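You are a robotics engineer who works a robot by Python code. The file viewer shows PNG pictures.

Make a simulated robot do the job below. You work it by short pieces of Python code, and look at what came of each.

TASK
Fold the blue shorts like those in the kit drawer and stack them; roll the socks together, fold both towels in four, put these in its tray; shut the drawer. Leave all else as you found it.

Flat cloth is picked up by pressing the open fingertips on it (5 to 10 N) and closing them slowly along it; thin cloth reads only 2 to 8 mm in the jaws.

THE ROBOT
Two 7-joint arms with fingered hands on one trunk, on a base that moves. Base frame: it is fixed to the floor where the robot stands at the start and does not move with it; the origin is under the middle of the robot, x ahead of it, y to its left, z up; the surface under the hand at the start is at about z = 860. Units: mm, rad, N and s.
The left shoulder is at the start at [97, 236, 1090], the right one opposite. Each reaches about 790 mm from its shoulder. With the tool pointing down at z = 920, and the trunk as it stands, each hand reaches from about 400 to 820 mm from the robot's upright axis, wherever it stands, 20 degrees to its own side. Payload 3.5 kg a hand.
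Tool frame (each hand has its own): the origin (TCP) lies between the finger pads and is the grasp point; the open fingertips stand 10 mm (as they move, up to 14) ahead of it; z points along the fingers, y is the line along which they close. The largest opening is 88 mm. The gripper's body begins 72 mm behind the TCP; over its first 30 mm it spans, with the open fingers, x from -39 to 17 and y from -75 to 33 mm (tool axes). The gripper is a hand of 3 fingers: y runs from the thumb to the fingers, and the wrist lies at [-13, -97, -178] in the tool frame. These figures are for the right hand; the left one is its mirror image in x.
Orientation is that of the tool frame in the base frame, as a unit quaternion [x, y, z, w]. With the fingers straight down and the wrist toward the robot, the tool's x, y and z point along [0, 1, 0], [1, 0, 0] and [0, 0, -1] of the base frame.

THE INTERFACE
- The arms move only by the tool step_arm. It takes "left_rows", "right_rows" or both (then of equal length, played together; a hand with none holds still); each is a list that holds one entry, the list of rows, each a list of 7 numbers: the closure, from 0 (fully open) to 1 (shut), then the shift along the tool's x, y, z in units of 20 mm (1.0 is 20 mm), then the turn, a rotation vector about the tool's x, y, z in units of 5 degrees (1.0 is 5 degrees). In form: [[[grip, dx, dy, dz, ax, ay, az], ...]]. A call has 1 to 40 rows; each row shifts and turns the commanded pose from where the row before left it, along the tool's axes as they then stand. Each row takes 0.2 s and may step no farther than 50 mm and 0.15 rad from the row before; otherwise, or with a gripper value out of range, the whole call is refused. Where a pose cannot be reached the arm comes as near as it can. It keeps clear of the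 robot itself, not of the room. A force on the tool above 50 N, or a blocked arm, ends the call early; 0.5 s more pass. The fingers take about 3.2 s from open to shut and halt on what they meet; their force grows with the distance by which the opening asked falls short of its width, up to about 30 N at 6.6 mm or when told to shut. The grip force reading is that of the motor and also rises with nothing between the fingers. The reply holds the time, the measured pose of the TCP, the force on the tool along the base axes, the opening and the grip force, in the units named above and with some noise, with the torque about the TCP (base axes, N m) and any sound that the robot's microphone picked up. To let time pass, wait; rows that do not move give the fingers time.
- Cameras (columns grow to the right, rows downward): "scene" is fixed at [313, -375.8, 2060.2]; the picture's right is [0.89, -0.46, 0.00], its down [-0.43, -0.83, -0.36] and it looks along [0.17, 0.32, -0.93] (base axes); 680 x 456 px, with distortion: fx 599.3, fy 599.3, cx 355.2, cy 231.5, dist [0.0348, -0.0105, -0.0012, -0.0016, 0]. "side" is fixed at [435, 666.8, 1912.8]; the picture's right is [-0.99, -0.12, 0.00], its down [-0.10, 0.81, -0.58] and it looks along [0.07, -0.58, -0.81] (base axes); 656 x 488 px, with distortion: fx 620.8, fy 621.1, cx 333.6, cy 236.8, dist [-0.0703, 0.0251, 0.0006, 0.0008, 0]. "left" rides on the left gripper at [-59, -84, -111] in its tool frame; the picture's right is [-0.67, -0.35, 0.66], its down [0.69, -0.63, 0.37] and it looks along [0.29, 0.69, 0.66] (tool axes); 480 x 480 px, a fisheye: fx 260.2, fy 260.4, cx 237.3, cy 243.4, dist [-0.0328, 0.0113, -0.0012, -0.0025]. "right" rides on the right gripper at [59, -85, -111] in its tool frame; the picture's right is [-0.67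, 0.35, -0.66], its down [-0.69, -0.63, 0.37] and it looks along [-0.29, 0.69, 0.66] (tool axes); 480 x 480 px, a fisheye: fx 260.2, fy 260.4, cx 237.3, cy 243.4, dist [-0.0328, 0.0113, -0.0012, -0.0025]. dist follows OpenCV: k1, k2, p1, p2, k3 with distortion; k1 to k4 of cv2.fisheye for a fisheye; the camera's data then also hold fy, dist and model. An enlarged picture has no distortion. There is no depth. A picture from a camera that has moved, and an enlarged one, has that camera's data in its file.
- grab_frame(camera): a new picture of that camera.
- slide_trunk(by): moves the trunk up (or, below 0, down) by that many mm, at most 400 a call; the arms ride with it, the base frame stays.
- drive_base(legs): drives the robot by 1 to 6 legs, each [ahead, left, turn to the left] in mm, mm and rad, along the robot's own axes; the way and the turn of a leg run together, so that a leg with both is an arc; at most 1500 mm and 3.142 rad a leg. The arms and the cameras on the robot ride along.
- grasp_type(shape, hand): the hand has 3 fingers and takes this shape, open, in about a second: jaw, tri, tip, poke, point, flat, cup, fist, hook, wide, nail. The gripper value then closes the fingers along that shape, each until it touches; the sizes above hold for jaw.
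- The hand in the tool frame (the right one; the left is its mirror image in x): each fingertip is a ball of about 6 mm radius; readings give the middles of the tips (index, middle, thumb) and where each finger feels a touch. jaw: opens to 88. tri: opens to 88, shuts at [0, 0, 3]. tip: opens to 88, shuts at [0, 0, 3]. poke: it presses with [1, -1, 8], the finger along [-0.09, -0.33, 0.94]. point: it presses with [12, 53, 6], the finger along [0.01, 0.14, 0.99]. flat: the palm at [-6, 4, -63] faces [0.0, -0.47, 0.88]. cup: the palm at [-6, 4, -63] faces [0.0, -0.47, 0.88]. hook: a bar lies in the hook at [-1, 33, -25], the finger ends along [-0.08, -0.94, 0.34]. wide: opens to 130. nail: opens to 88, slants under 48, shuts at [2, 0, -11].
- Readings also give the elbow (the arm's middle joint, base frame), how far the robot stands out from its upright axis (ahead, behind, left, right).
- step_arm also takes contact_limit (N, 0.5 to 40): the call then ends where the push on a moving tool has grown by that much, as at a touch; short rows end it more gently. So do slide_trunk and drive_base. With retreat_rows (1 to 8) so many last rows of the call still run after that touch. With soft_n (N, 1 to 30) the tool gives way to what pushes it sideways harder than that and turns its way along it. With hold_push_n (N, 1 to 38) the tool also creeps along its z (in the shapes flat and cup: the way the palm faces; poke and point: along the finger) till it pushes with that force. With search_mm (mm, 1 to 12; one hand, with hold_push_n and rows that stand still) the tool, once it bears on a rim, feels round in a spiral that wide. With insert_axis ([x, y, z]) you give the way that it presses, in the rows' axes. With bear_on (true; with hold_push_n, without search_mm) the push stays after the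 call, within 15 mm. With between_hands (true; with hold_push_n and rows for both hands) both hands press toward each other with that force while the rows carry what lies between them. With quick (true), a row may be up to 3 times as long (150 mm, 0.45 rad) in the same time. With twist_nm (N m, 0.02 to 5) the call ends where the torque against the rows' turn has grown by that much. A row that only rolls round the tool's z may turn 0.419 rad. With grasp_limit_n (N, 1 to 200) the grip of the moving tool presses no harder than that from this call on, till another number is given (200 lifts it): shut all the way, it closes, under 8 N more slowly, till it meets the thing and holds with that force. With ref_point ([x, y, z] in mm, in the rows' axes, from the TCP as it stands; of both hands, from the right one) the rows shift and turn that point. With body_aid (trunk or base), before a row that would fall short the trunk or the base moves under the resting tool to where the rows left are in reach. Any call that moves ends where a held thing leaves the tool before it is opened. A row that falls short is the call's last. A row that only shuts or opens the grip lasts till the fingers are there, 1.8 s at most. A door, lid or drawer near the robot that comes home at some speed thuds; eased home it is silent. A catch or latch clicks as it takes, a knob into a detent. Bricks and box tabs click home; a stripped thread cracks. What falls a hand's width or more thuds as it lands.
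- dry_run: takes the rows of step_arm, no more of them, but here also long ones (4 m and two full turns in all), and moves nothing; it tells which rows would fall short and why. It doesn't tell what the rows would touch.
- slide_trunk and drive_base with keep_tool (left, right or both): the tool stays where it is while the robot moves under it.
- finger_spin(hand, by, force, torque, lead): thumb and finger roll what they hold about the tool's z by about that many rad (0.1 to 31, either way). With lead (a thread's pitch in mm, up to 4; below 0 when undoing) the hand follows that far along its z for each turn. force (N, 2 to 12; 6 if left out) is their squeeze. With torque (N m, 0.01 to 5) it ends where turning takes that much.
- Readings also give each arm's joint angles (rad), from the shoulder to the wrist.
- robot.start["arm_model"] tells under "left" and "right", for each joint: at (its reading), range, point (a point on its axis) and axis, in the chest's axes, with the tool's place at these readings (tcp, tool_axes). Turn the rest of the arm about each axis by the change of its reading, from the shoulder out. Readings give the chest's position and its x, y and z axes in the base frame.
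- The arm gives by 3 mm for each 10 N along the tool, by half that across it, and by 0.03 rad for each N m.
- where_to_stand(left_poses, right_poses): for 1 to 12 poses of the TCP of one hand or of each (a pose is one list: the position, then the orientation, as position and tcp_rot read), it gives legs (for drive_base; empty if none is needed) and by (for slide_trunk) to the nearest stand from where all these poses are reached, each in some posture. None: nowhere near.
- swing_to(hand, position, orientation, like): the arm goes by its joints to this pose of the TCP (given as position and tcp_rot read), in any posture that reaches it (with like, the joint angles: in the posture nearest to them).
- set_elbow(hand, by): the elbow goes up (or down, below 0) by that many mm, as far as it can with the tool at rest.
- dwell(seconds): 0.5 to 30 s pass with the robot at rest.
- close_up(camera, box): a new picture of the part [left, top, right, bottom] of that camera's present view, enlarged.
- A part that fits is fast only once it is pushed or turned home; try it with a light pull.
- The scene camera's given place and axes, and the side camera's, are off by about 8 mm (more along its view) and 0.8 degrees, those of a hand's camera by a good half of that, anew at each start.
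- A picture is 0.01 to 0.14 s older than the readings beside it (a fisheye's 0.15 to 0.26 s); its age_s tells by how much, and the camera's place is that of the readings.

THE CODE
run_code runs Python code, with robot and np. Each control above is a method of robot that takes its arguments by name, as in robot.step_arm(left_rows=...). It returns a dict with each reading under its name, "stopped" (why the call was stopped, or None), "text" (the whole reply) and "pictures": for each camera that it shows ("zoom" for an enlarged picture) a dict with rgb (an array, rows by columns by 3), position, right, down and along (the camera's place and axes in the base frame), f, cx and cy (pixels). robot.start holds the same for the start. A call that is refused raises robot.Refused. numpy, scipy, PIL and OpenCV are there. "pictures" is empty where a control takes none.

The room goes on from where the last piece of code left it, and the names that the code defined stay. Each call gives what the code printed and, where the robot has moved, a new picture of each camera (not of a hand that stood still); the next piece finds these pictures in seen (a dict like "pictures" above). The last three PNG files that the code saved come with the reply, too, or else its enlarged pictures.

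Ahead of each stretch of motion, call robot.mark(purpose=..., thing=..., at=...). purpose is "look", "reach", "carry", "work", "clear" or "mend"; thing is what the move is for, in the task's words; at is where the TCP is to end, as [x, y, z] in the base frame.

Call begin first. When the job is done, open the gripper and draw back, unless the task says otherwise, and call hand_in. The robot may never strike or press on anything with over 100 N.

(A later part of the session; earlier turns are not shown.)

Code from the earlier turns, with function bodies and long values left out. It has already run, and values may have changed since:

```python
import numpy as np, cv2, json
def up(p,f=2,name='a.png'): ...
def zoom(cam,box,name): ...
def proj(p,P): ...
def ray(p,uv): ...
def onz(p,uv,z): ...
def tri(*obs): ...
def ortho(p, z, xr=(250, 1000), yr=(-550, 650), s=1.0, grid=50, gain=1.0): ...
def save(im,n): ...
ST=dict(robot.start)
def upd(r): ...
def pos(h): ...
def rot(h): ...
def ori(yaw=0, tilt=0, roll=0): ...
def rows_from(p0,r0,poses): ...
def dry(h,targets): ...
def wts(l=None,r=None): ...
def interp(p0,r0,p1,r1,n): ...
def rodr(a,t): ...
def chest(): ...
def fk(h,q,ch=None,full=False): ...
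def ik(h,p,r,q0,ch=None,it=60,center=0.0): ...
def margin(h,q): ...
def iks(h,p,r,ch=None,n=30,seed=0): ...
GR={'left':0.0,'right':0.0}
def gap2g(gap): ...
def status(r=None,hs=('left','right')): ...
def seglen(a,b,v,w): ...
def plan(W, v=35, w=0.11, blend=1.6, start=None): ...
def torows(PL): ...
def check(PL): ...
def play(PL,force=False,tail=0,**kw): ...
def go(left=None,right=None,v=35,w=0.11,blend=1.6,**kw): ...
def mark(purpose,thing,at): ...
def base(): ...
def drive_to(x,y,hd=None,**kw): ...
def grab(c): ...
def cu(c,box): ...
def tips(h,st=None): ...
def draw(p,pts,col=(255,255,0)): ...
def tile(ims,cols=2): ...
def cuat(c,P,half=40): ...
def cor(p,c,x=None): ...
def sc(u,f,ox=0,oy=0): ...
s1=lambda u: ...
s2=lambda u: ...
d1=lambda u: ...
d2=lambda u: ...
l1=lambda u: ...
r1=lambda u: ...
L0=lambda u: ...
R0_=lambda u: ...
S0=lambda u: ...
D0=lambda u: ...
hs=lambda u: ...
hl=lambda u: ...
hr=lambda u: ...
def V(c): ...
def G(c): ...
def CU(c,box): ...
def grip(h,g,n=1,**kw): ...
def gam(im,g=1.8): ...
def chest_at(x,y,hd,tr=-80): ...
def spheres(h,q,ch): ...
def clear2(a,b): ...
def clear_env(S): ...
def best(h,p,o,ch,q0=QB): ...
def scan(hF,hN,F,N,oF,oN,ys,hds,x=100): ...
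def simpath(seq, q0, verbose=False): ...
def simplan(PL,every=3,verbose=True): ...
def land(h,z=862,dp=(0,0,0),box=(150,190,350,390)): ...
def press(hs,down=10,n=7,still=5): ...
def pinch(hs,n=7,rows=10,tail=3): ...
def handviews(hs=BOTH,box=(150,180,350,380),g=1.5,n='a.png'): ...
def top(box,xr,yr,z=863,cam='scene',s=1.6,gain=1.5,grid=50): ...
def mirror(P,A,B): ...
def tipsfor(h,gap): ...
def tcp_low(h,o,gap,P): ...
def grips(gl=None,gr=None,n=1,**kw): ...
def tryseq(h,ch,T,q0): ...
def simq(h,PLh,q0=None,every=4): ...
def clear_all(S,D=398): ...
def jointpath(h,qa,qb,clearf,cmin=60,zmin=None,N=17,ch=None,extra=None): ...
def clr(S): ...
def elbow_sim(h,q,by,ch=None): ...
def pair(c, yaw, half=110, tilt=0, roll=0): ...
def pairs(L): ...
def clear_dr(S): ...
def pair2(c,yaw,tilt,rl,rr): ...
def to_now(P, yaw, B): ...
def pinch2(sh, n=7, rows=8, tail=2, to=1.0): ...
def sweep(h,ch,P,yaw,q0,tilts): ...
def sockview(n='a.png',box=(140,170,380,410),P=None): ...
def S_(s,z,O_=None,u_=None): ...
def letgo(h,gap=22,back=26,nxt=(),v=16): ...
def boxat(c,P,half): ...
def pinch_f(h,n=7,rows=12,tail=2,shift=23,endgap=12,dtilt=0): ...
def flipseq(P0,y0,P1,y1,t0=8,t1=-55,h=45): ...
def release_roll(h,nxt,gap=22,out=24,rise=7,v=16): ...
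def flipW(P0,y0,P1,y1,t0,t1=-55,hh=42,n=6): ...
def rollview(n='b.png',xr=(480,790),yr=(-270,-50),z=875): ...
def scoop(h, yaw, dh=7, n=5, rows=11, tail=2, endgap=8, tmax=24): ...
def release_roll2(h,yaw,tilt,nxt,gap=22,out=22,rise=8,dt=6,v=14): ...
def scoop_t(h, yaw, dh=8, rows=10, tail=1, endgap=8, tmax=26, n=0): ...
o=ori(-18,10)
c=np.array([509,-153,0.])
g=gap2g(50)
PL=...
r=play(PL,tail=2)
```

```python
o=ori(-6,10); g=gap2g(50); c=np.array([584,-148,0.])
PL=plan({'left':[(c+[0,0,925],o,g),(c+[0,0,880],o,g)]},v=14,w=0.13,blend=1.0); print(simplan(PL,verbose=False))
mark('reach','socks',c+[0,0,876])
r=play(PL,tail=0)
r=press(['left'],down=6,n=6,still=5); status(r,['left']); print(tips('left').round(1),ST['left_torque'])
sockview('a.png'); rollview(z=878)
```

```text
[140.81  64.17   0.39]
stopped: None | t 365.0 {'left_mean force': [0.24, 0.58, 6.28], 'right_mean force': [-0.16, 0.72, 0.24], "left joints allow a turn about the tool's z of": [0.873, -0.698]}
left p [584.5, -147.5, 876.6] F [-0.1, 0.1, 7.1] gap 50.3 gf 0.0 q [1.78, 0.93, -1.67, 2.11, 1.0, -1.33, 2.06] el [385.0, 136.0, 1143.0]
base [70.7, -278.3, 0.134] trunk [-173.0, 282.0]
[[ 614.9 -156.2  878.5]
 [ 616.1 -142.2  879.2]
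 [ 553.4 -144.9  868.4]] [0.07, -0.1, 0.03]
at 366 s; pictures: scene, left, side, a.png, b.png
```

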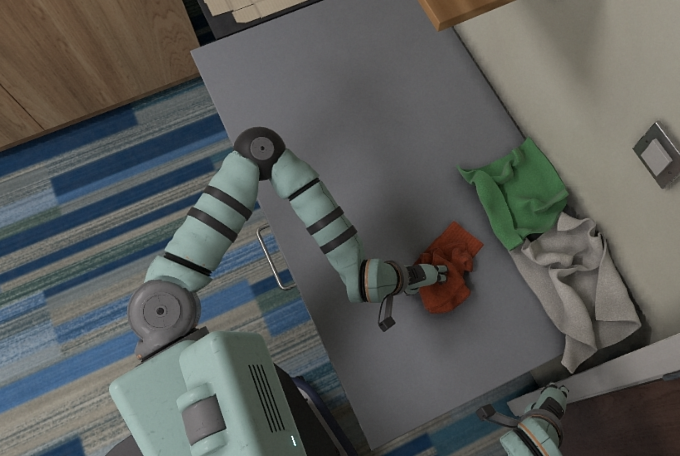

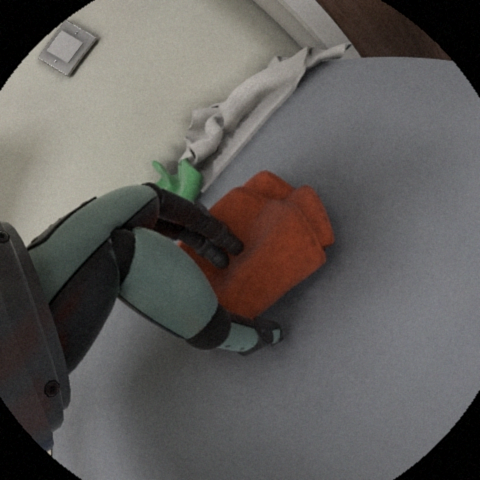

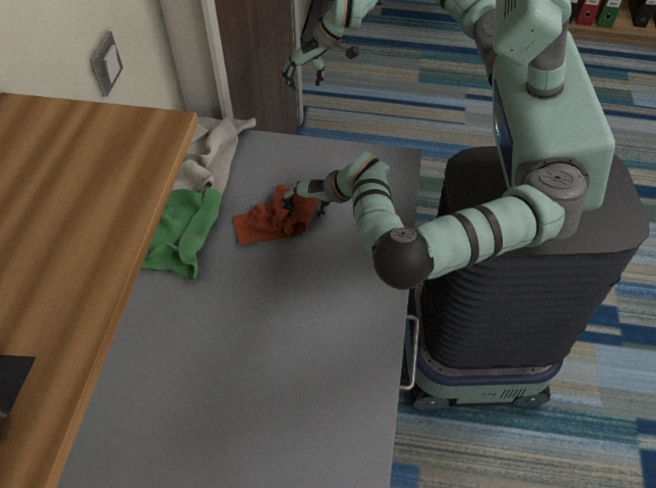

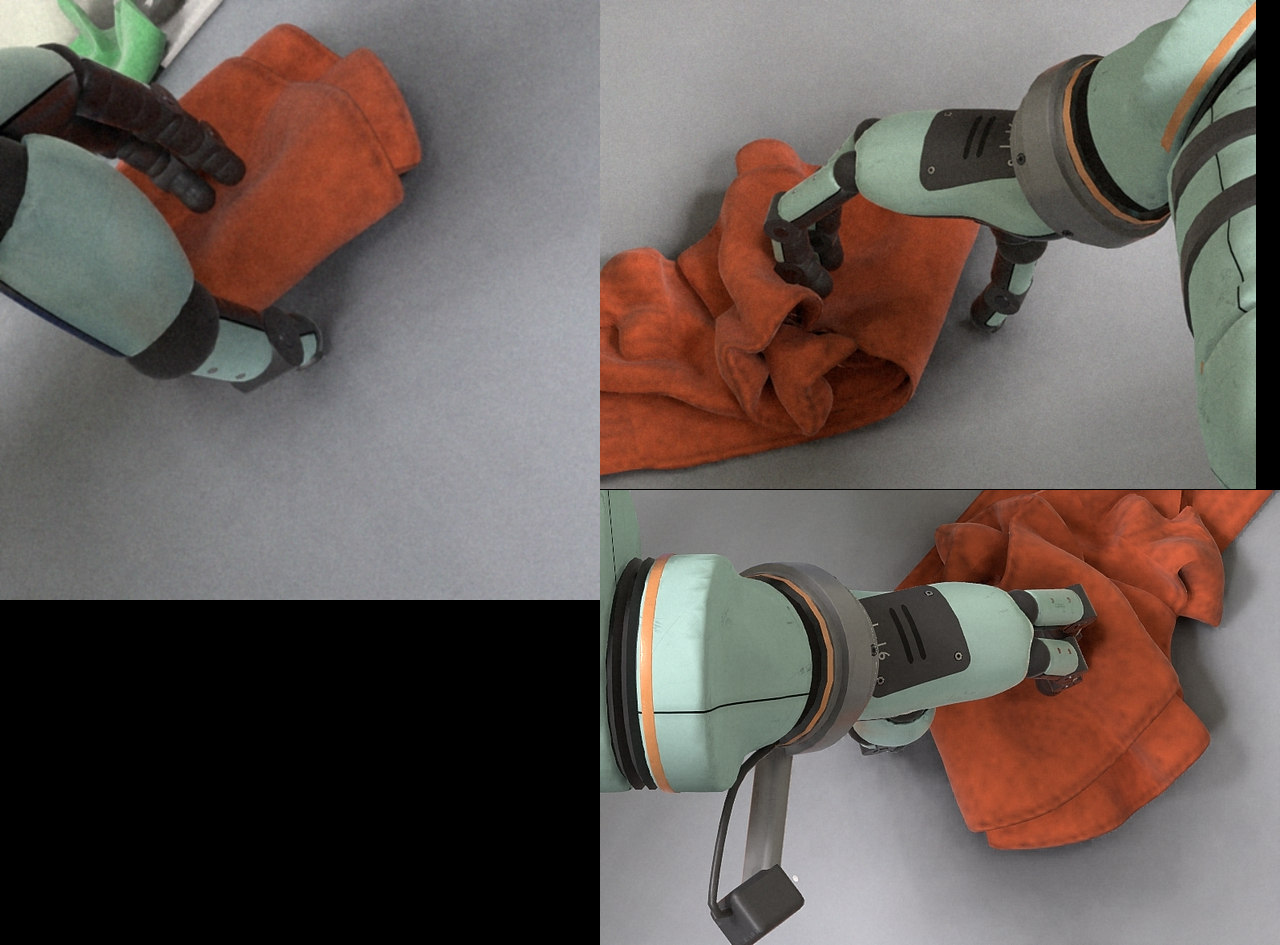

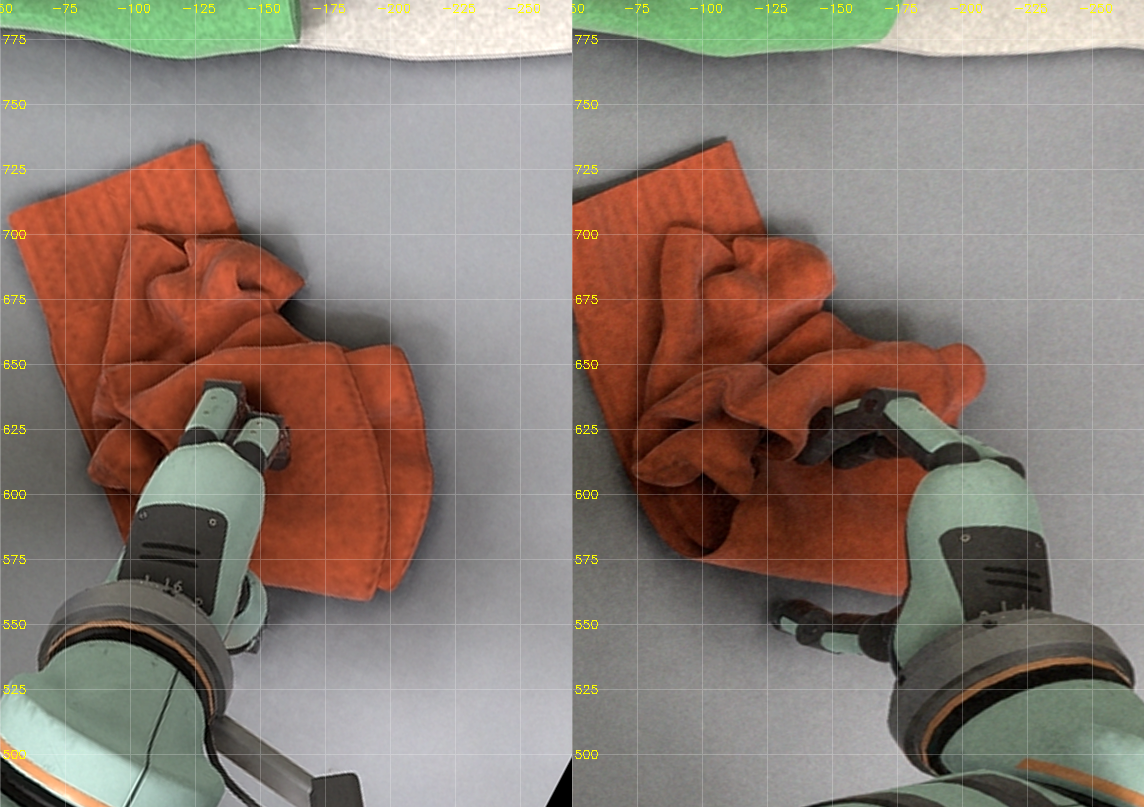

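```python
mark('work','socks',[662,-141,897])
r=scoop('left',-6,dh=7,n=5,rows=12); print(ST['left_finger_gap'],pos('left'))
if ST['left_finger_gap']>3:
    p=pos('left'); P0=np.array([535,-168,882.])
    W=[(p+[-10,-2,5],ori(-6,18),1.0),(P0,ori(-6,8),1.0)]
    PL=plan({'left':W},v=16,w=0.12,blend=1.0); print(len(PL['left']),simplan(PL,verbose=False))
    r=play(PL,tail=0)
status(r,['left']); print(tips('left').round(1))
sockview('a.png',P=np.array([565,-160,875.])); rollview(z=878,xr=(460,770))
```

```text
5.4 [ 605.5 -150.5  877. ]
7 [186.2   55.77   0.27]
stopped: None | t 371.7 {"left joints allow a turn about the tool's z of": [0.873, -0.524]}
left p [535.5, -167.3, 881.0] F [2.9, 0.6, 1.4] gap 3.4 gf 29.8 q [1.8, 0.9, -1.64, 2.26, 1.11, -1.51, 2.21] el [390.0, 128.0, 1145.0]
base [70.7, -278.3, 0.134] trunk [-173.0, 282.0]
[[ 543.7 -173.1  879.3]
 [ 544.3 -159.2  880.1]
 [ 529.4 -168.2  878.1]]
at 373 s; pictures: scene, left, side, a.png, b.png
```

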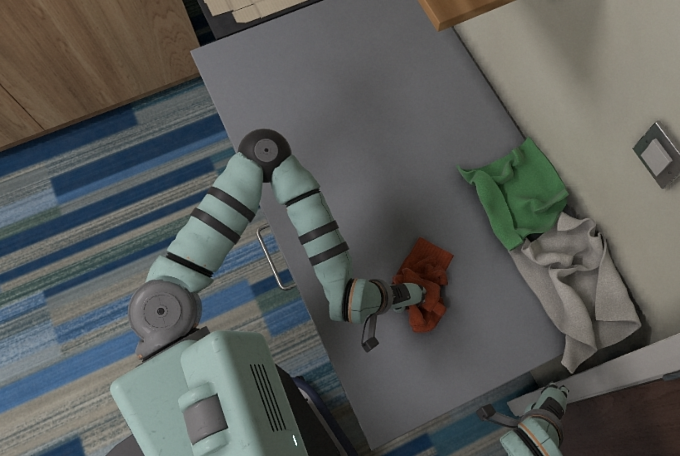

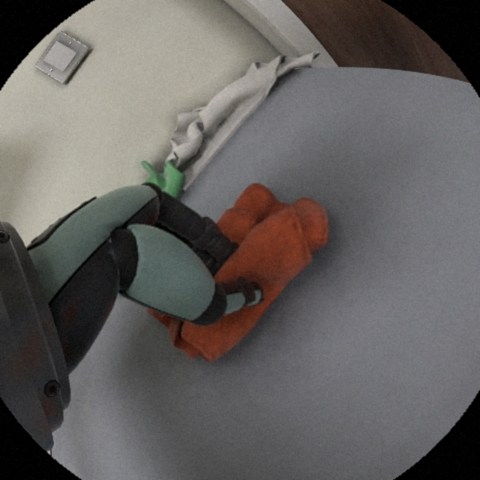

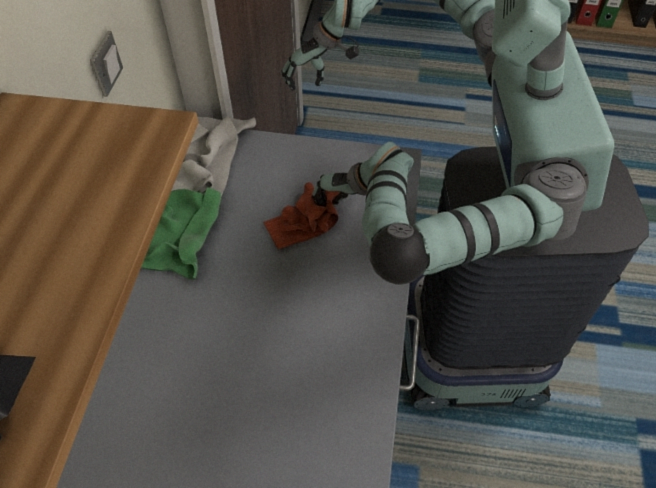

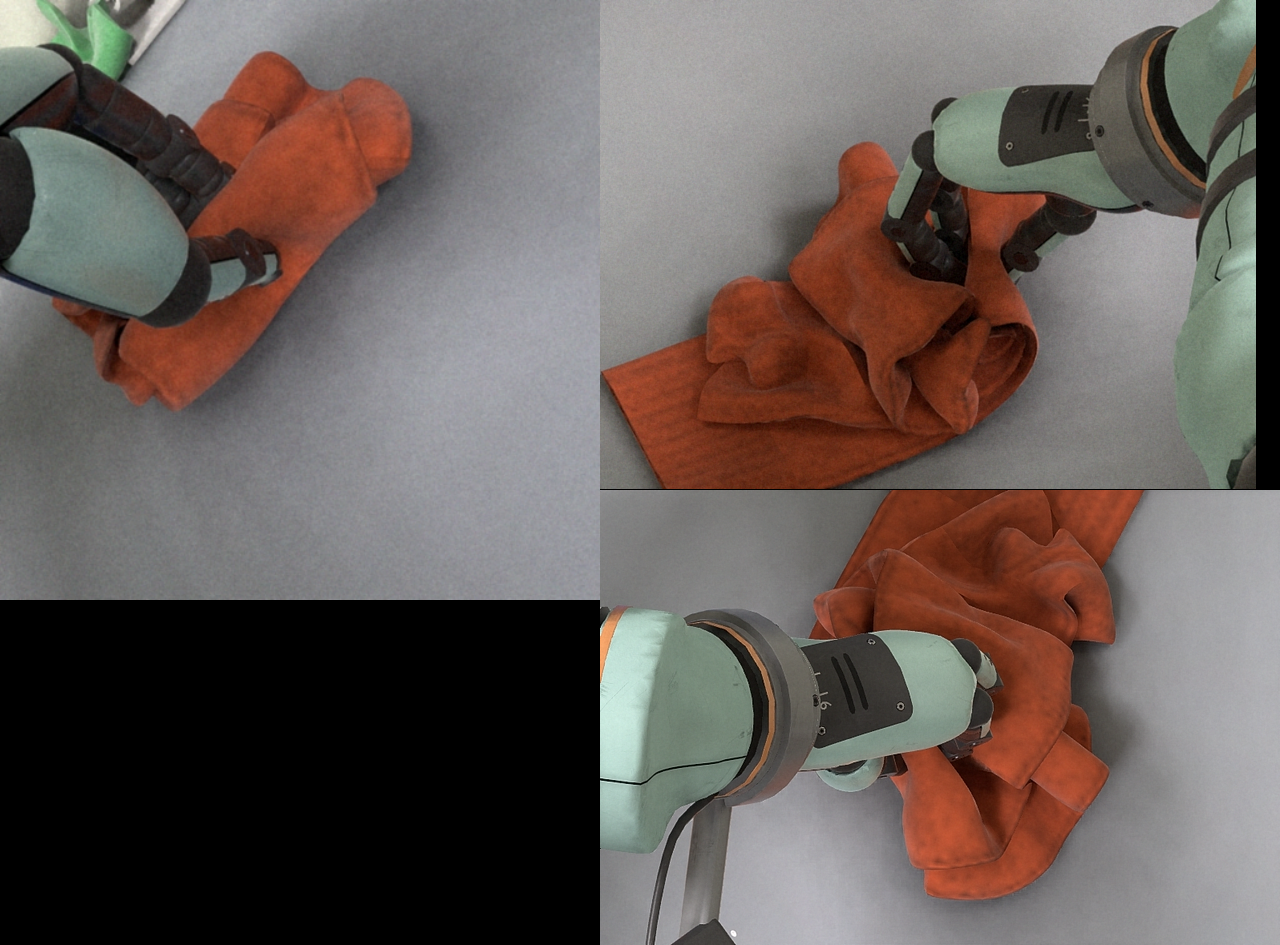

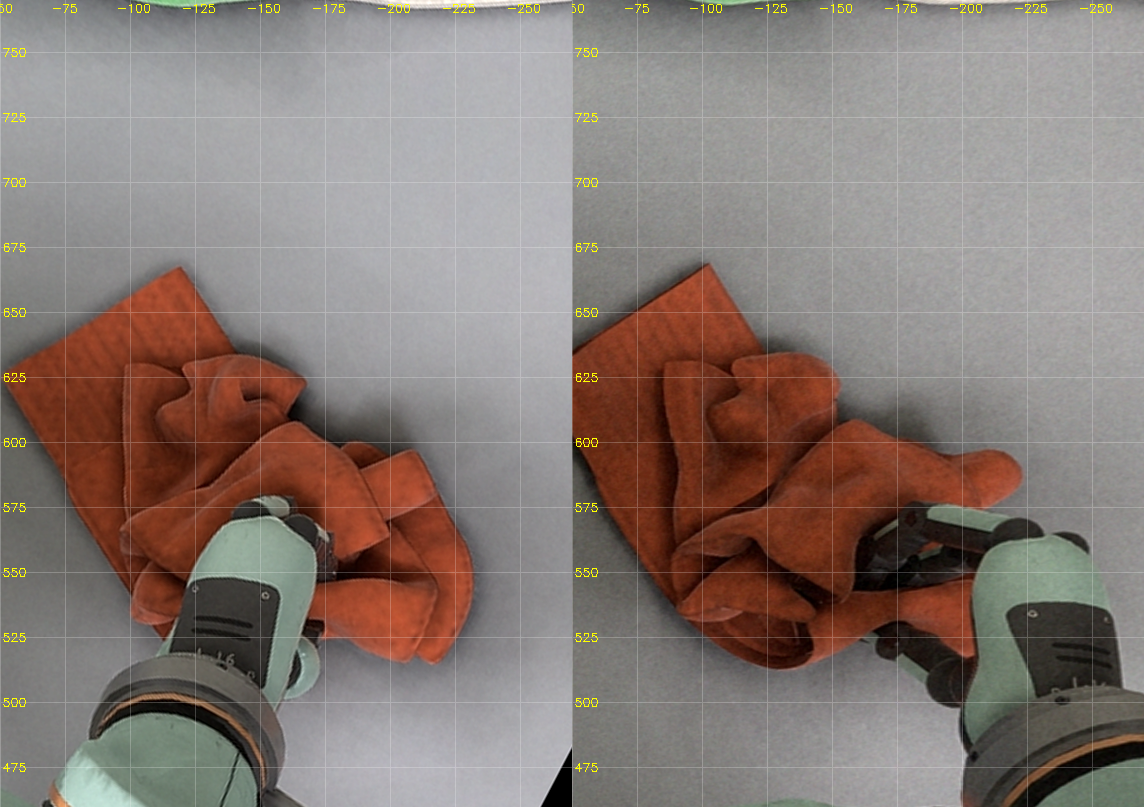

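```python
p=pos('left'); o=rot('left'); g=gap2g(30)
PL={'left':[(p-o.apply([0,1,0])*10*t,o,g) for t in (0.25,0.5,0.75,1,1)]}
P2=plan({'left':[(p+[-14,0,30],o,g),(np.array([540,-165,945.]),ori(0,-5),gap2g(44))]},v=16,w=0.13,blend=1.2,start={'left':(PL['left'][-1][0],o,g)})
PL['left']+=P2['left']; print(simplan(PL,verbose=False))
mark('mend','socks',[540,-165,945])
r=play(PL,tail=2); status(r,['left'])
sockview('a.png',P=np.array([565,-160,875.])); rollview(z=880,xr=(440,750))
```

```text
[142.77  64.65   0.21]
stopped: None | t 375.4 {'left_mean force': [-0.88, -0.6, -1.24], 'right_mean force': [-0.31, 0.29, -0.05], "left joints allow a turn about the tool's z of": [2.269, -1.571]}
left p [539.9, -166.3, 944.2] F [-0.9, -0.1, -0.6] gap 43.5 gf 0.0 q [1.99, 0.92, -1.56, 2.1, 1.65, -1.5, 2.01] el [382.0, 116.0, 1201.0]
base [70.7, -278.3, 0.134] trunk [-173.0, 282.0]
at 375 s; pictures: scene, left, side, a.png, b.png
```

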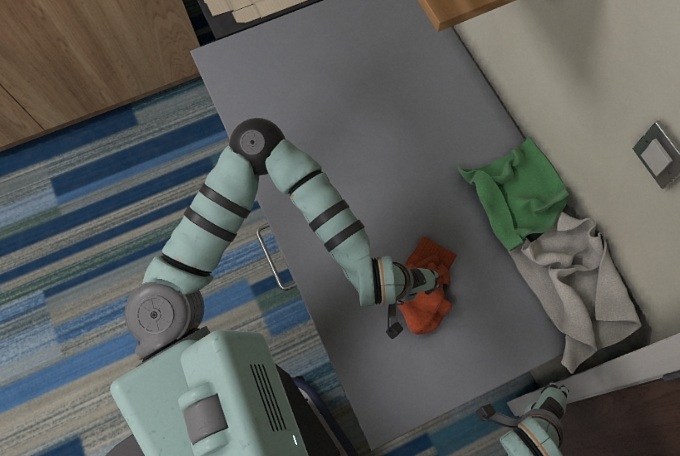

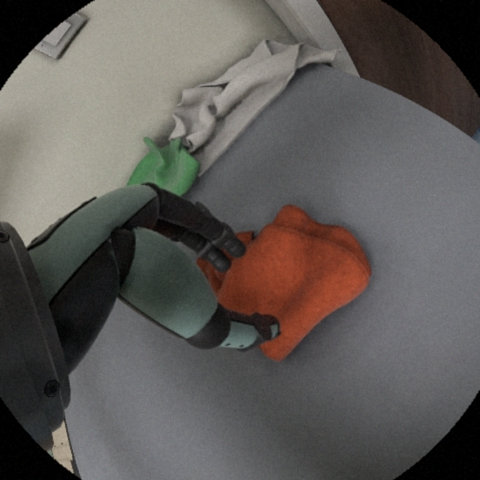

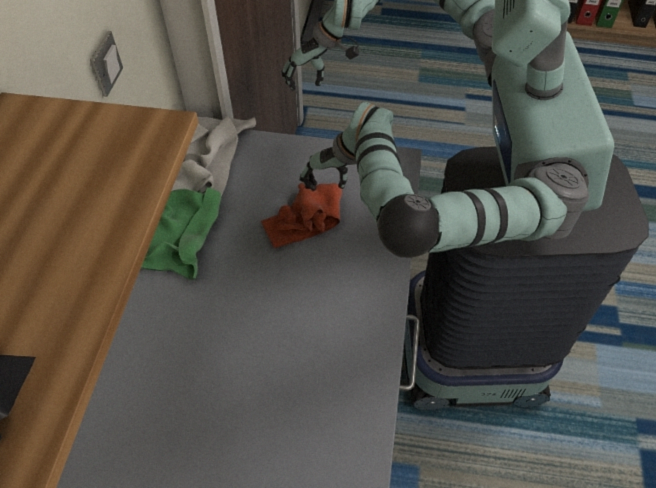

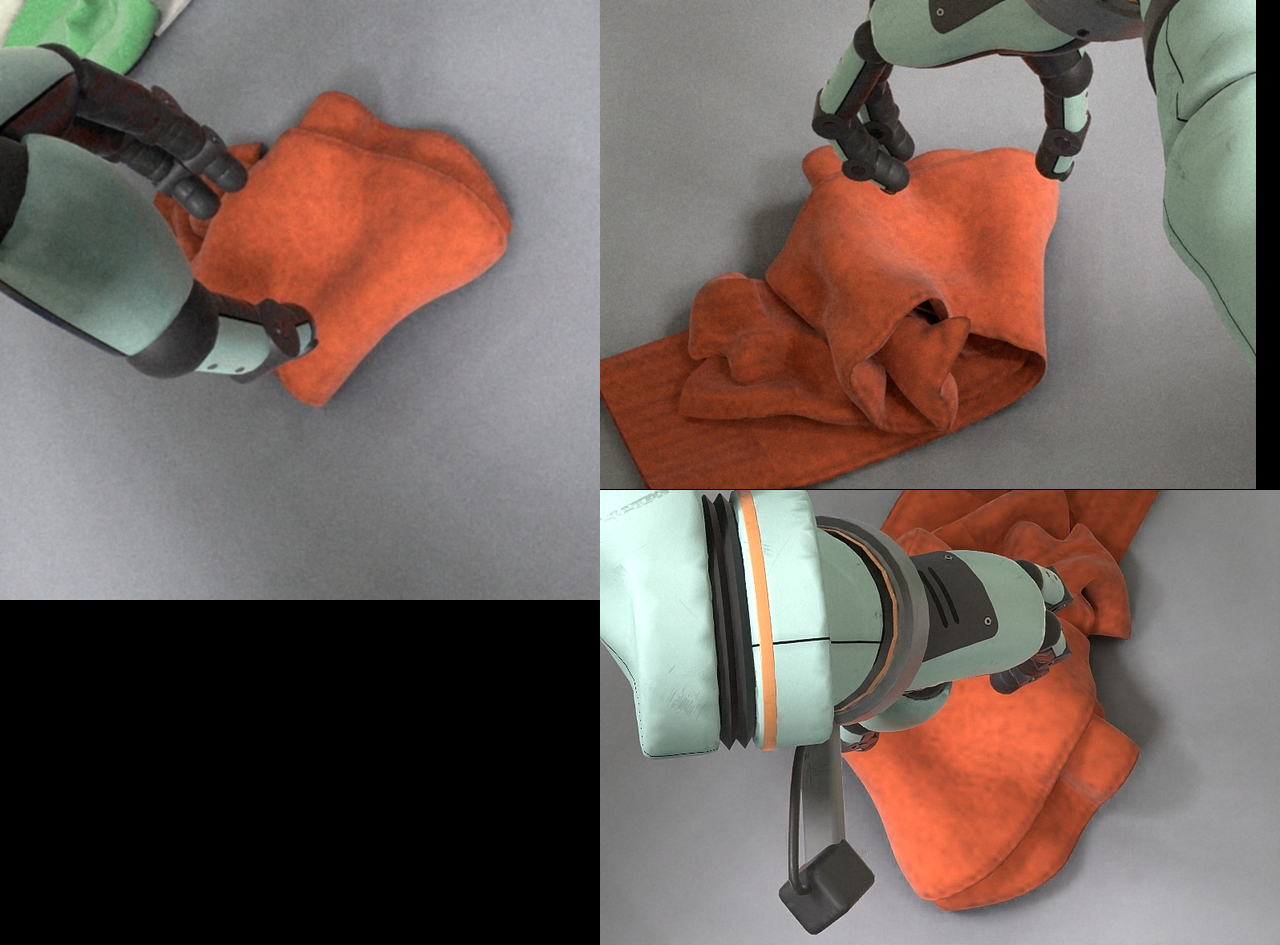

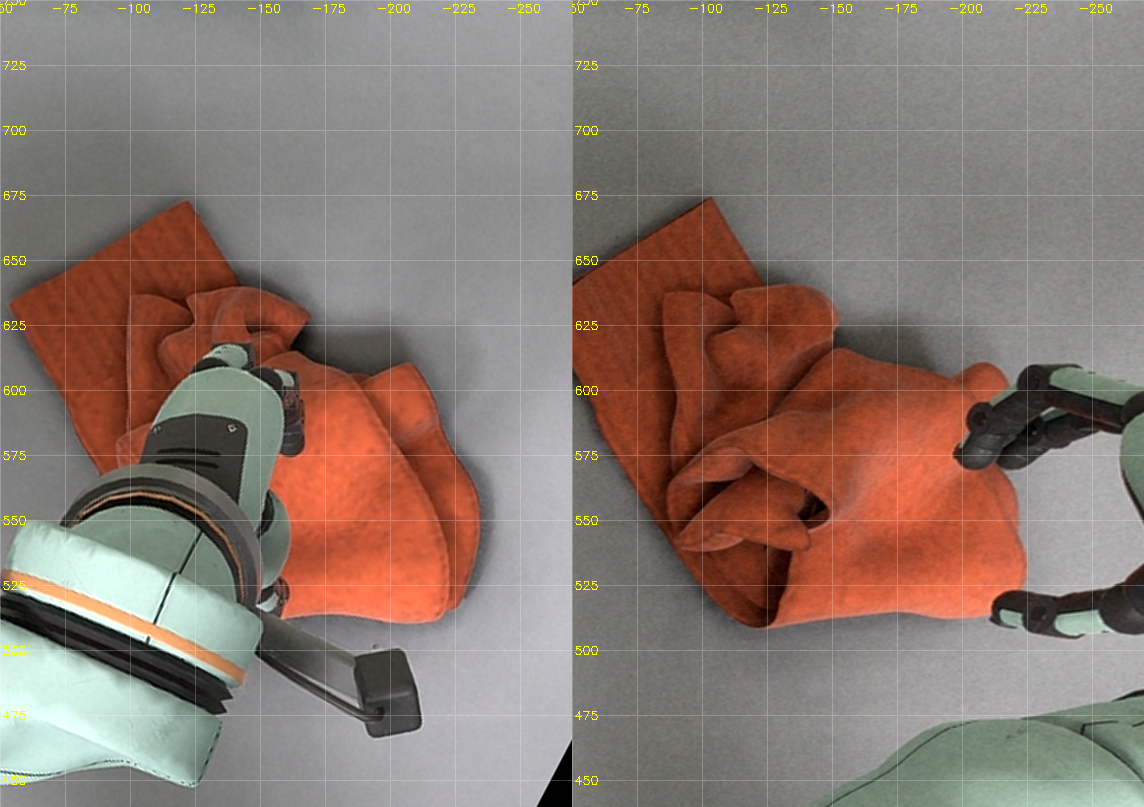

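```python
o=ori(20,12); g=gap2g(46); c=np.array([571,-157,0.])
PL=plan({'left':[(c+[0,0,928],o,g),(c+[0,0,891],o,g)]},v=14,w=0.13,blend=1.0); print(simplan(PL,verbose=False))
mark('mend','socks',c+[0,0,891])
r=play(PL,tail=1); print(tips('left').round(1),ST['left_ft_force'])
sockview('a.png')
```

```text
[123.87  74.13   0.28]
[[ 600.5 -151.4  893.1]
 [ 595.2 -139.2  894.4]
 [ 544.8 -166.7  883.4]] [0.5, 0.3, 2.0]
at 377 s; pictures: scene, left, side, a.png
```

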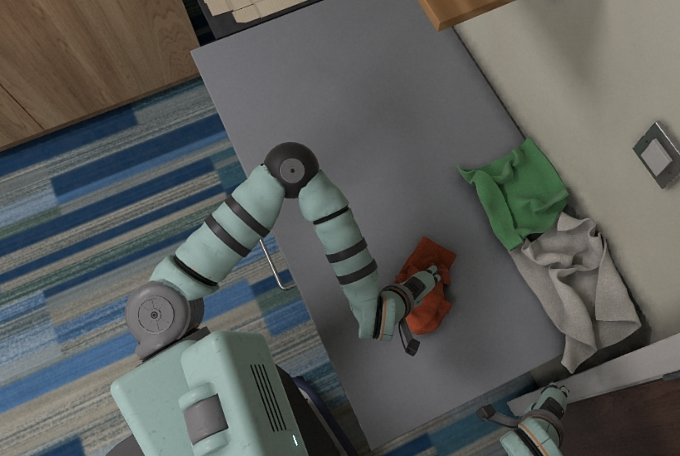

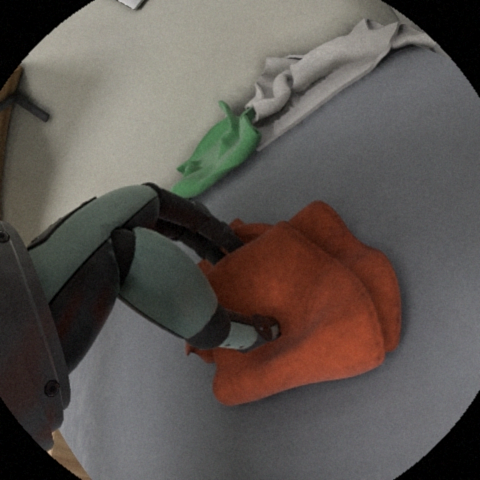

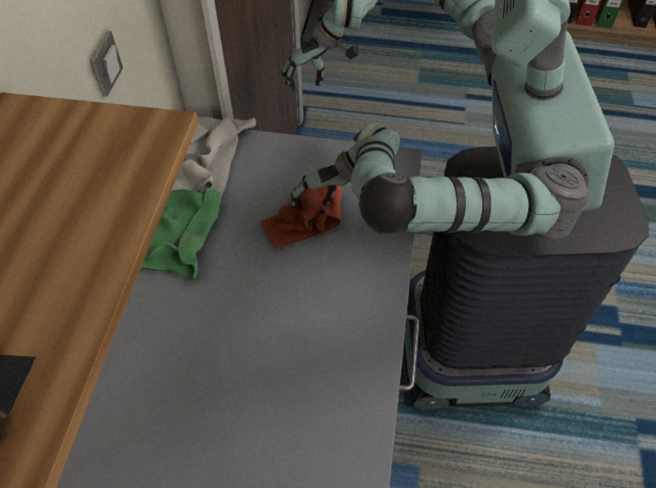

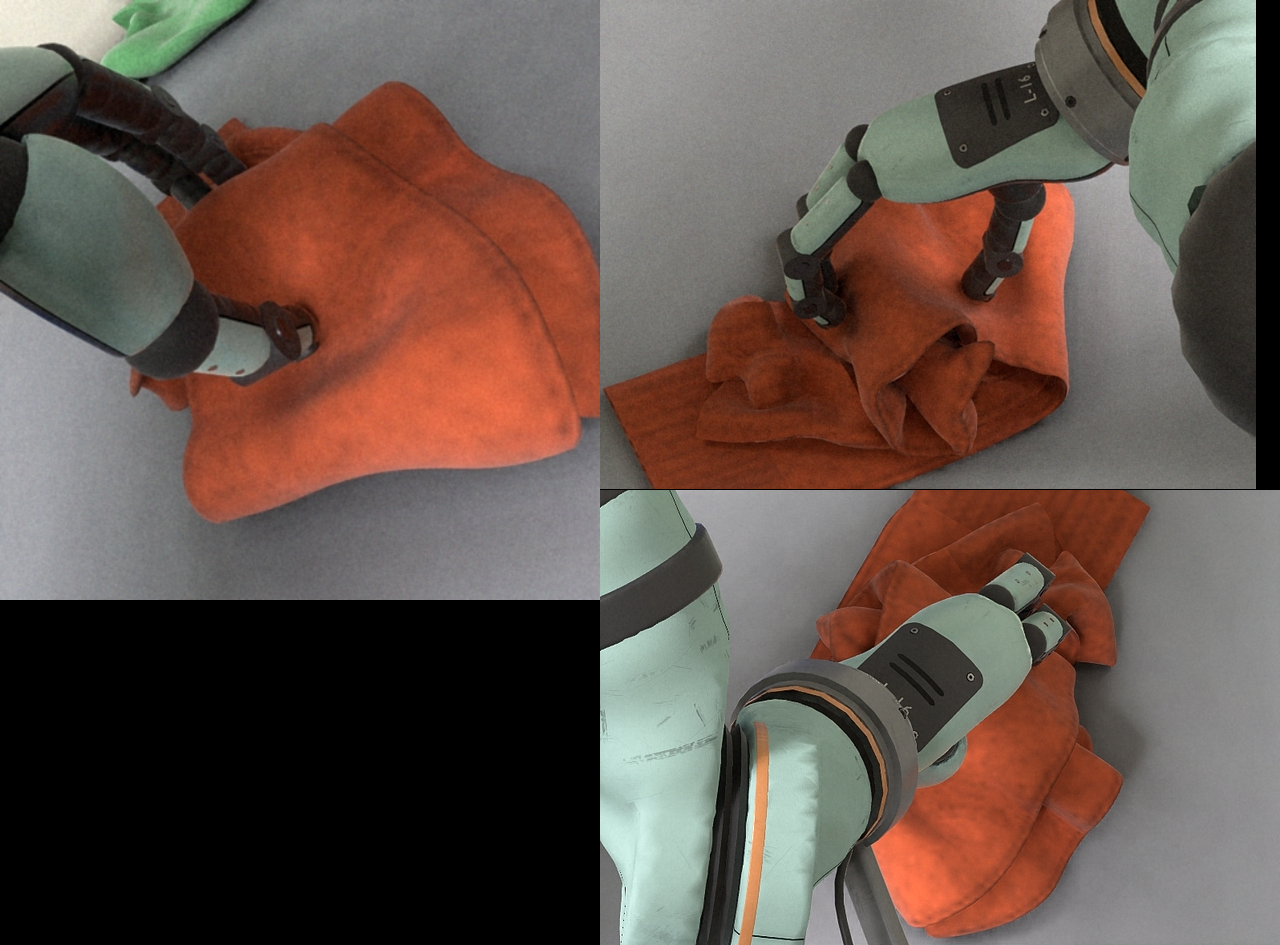

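```python
h='left'; p=pos(h); o0=rot(h); g0=GR[h]; gap0=ST['left_finger_gap']; ge=gap2g(8); F=p+o0.apply([0,-gap0/2-6,3]); PL=[]
for g_ in np.linspace(g0,1,11)[1:]:
    fr=min(1,(g_-g0)/(ge-g0)); gp=gap0+(8-gap0)*fr; o=ori(20,12-12*fr)
    PL.append((F+np.array([5,2,3.])*fr-o.apply([0,-gp/2-6,3]),o,float(g_)))
r=play({h:PL},tail=1); print(ST['left_finger_gap'],pos(h)); sockview('a.png')
if ST['left_finger_gap']>2:
    W=[(np.array([548,-165,915.]),ori(20,-30),1.0)]
    PL=plan({'left':W},v=12,w=0.12,blend=1.0); print(simplan(PL,verbose=False)); r=play(PL,tail=1)
status(r,['left']); sockview('b.png',P=np.array([555,-160,890.]))
```

```text
8.2 [ 560.2 -160.5  888. ]
[127.31  78.51   0.51]
stopped: None | t 382.1 {"left joints allow a turn about the tool's z of": [2.094, -1.047]}
left p [547.8, -165.1, 915.7] F [0.3, 1.1, -1.3] gap 5.1 gf 29.7 q [1.93, 0.81, -1.58, 1.73, 2.14, -1.58, 2.0] el [401.0, 92.0, 1181.0]
base [70.7, -278.3, 0.134] trunk [-173.0, 282.0]
at 382 s; pictures: scene, left, side, a.png, b.png
```

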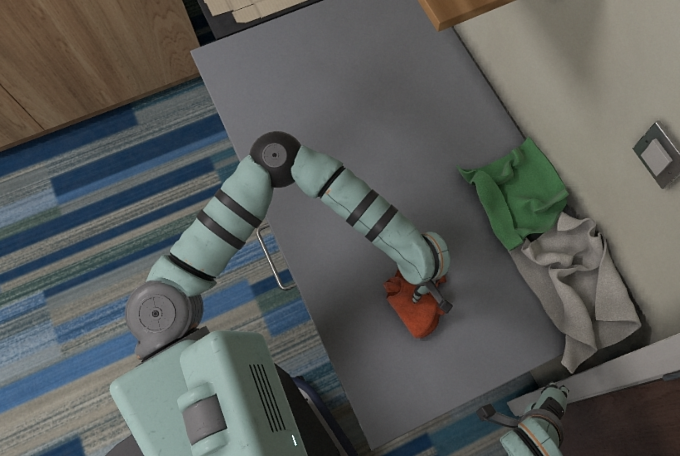

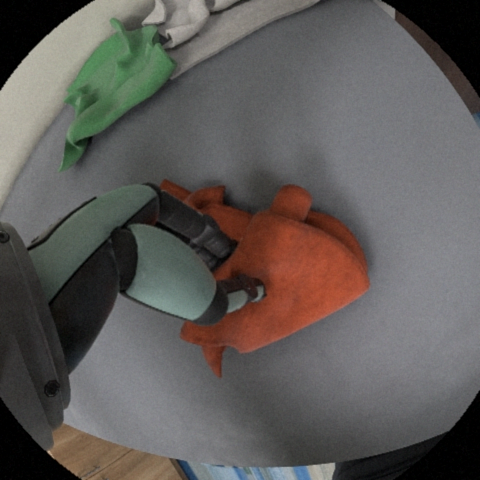

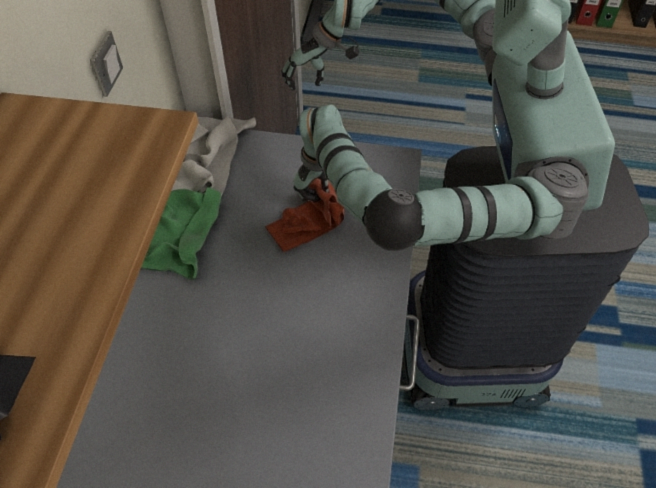

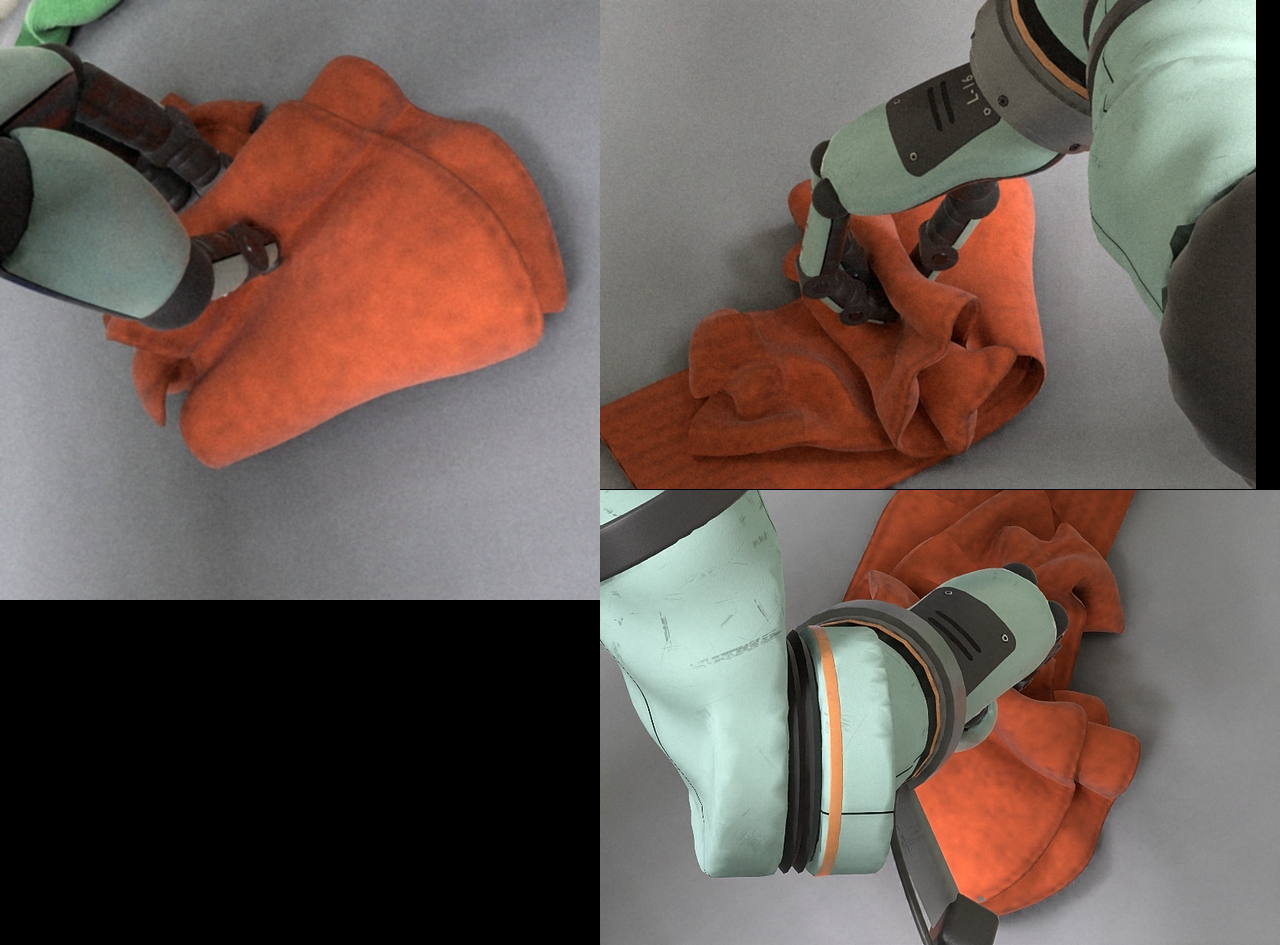

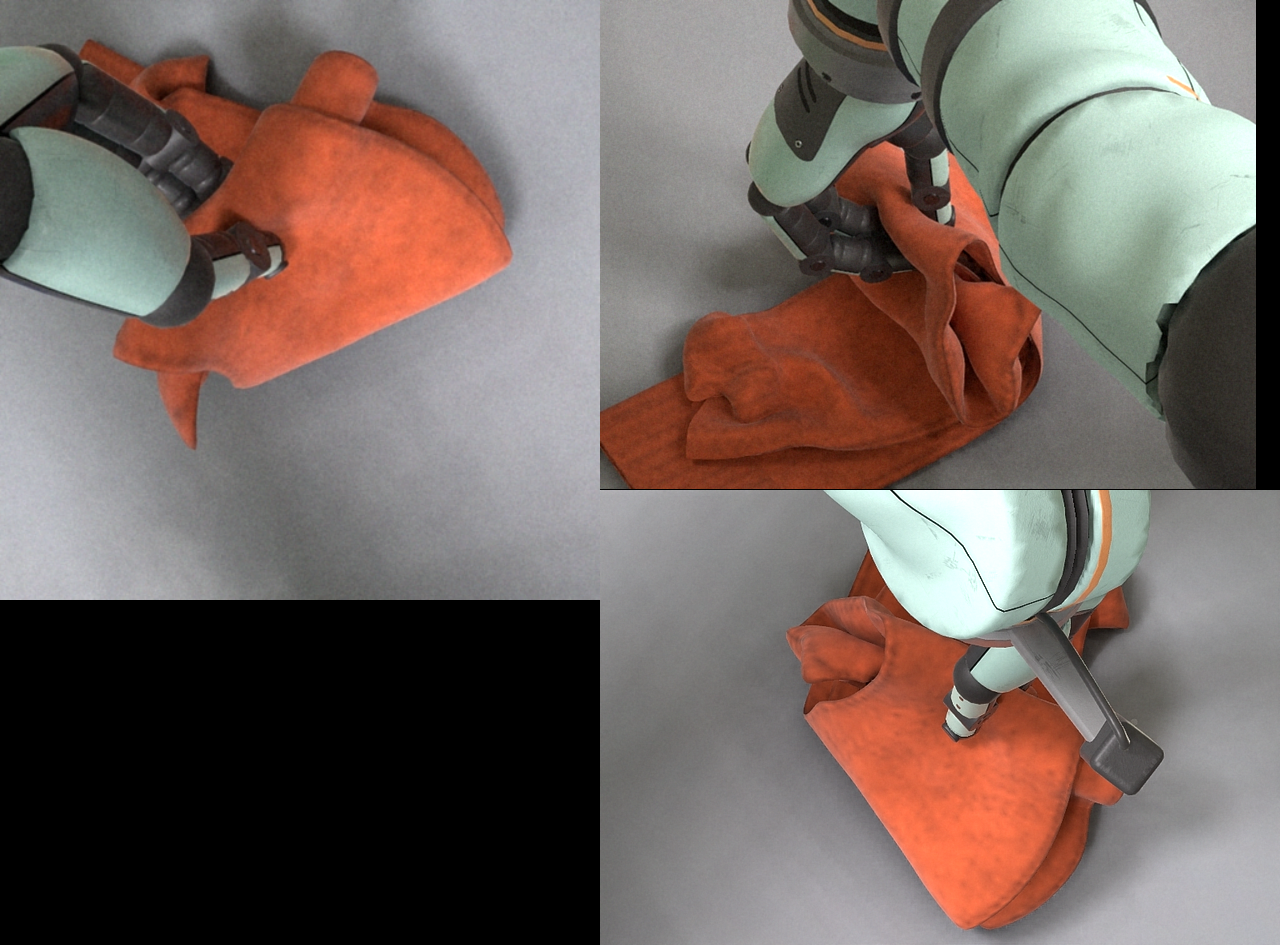

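```python
W=[(np.array([549,-165,916.]),ori(24,-52),1.0),(np.array([570,-155,905.]),ori(26,-58),1.0),(np.array([588,-146,896.]),ori(26,-58),1.0)]
PL=plan({'left':W},v=11,w=0.12,blend=1.0); print(simplan(PL,verbose=False)); r=play(PL,tail=1)
status(r,['left']); sockview('b.png',P=np.array([565,-155,885.]))
```

```text
[137.46  59.11   0.15]
stopped: None | t 385.4 {"left joints allow a turn about the tool's z of": [1.745, -0.349]}
left p [587.6, -145.8, 894.9] F [-0.8, 0.0, 1.5] gap 1.7 gf 30.3 q [1.75, 0.62, -1.49, 1.06, 2.67, -1.93, 1.7] el [424.0, 58.0, 1115.0]
base [70.7, -278.3, 0.134] trunk [-173.0, 282.0]
at 385 s; pictures: scene, left, side, b.png
```

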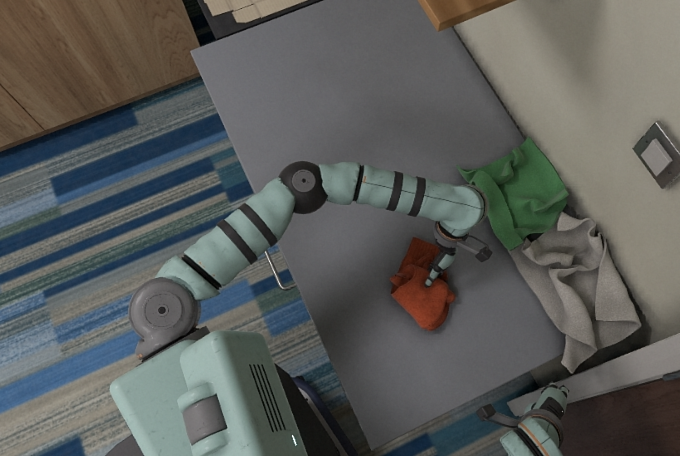

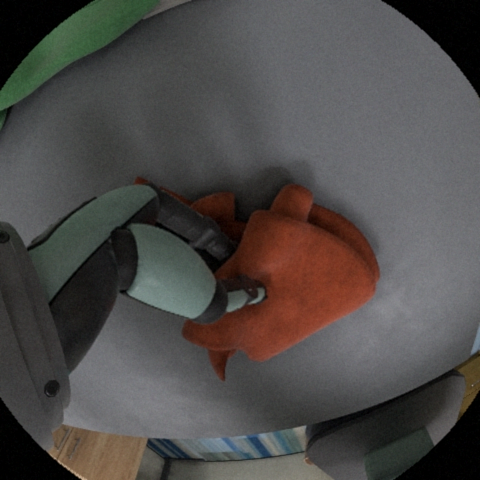

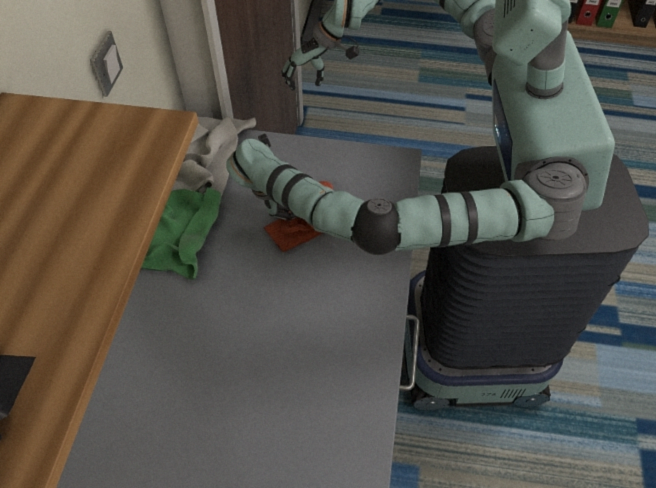

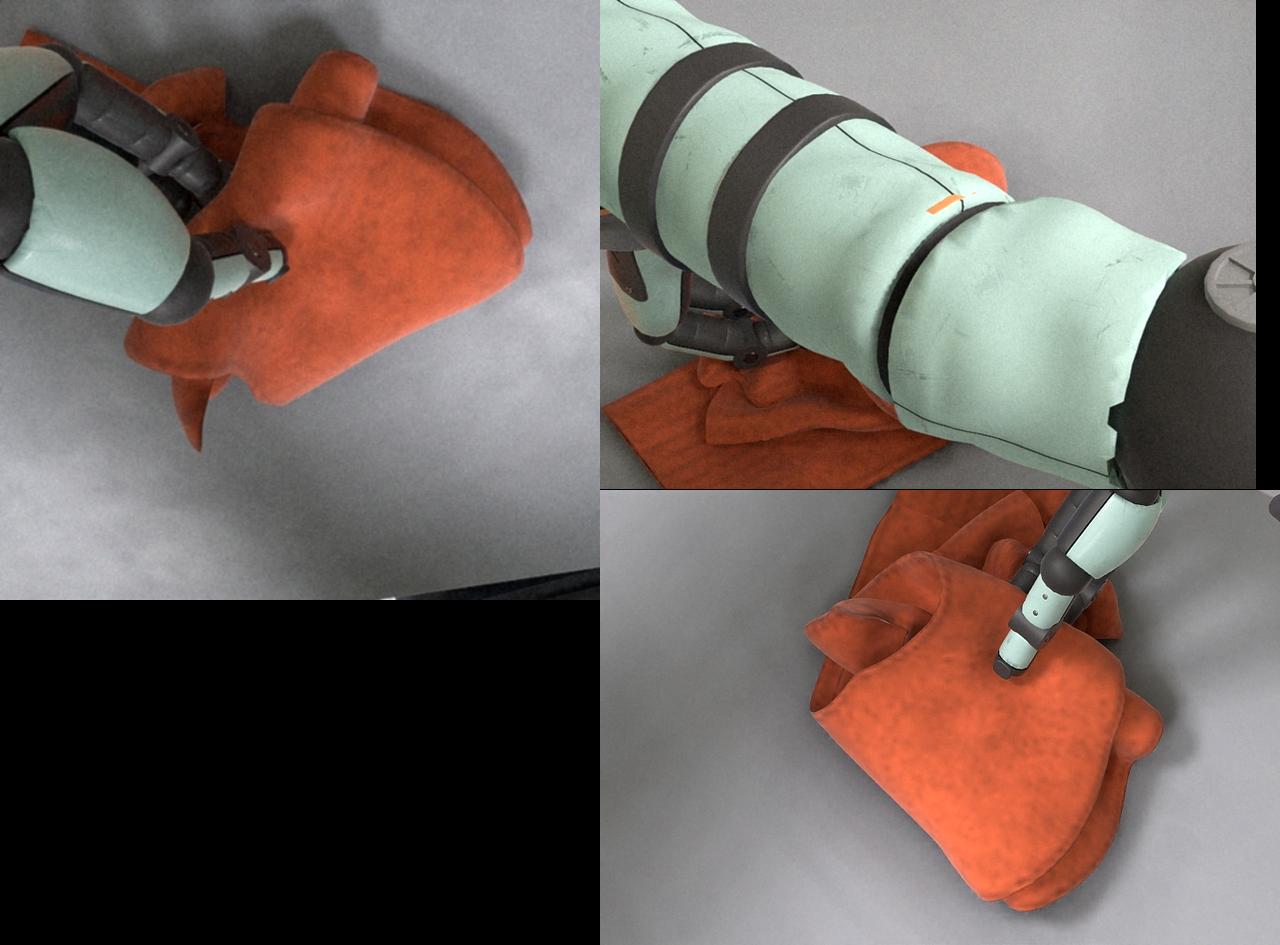

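```python
W=[(np.array([563,-158,892.]),ori(26,-58),1.0)]
r=go(left=W,v=10,w=0.12,blend=1.0)
g=gap2g(50)
PL=release_roll2('left',26,-58,[(np.array([592,-146,945.]),ori(22,-30),gap2g(30)),(np.array([530,-178,950.]),ori(12,6),g)],out=24,rise=7,dt=4)
print(len(PL['left']),simplan(PL,verbose=False))
mark('clear','socks',[530,-178,950])
r=play(PL,tail=2); status(r,['left'])
sockview('a.png',P=np.array([555,-160,875.])); rollview(z=885,xr=(440,750))
```

```text
17 [116.12  57.3    0.22]
stopped: None | t 390.9 {'left_mean force': [2.12, 1.7, -0.17], 'right_mean force': [-0.86, 0.37, -0.23], "left joints allow a turn about the tool's z of": [2.967, -1.222]}
left p [529.5, -178.0, 949.4] F [2.1, 1.2, -0.4] gap 47.9 gf 0.1 q [2.07, 0.81, -1.63, 2.21, 1.59, -1.76, 2.55] el [393.0, 81.0, 1218.0]
base [70.7, -278.3, 0.134] trunk [-173.0, 282.0]
at 391 s; pictures: scene, left, side, a.png, b.png
```

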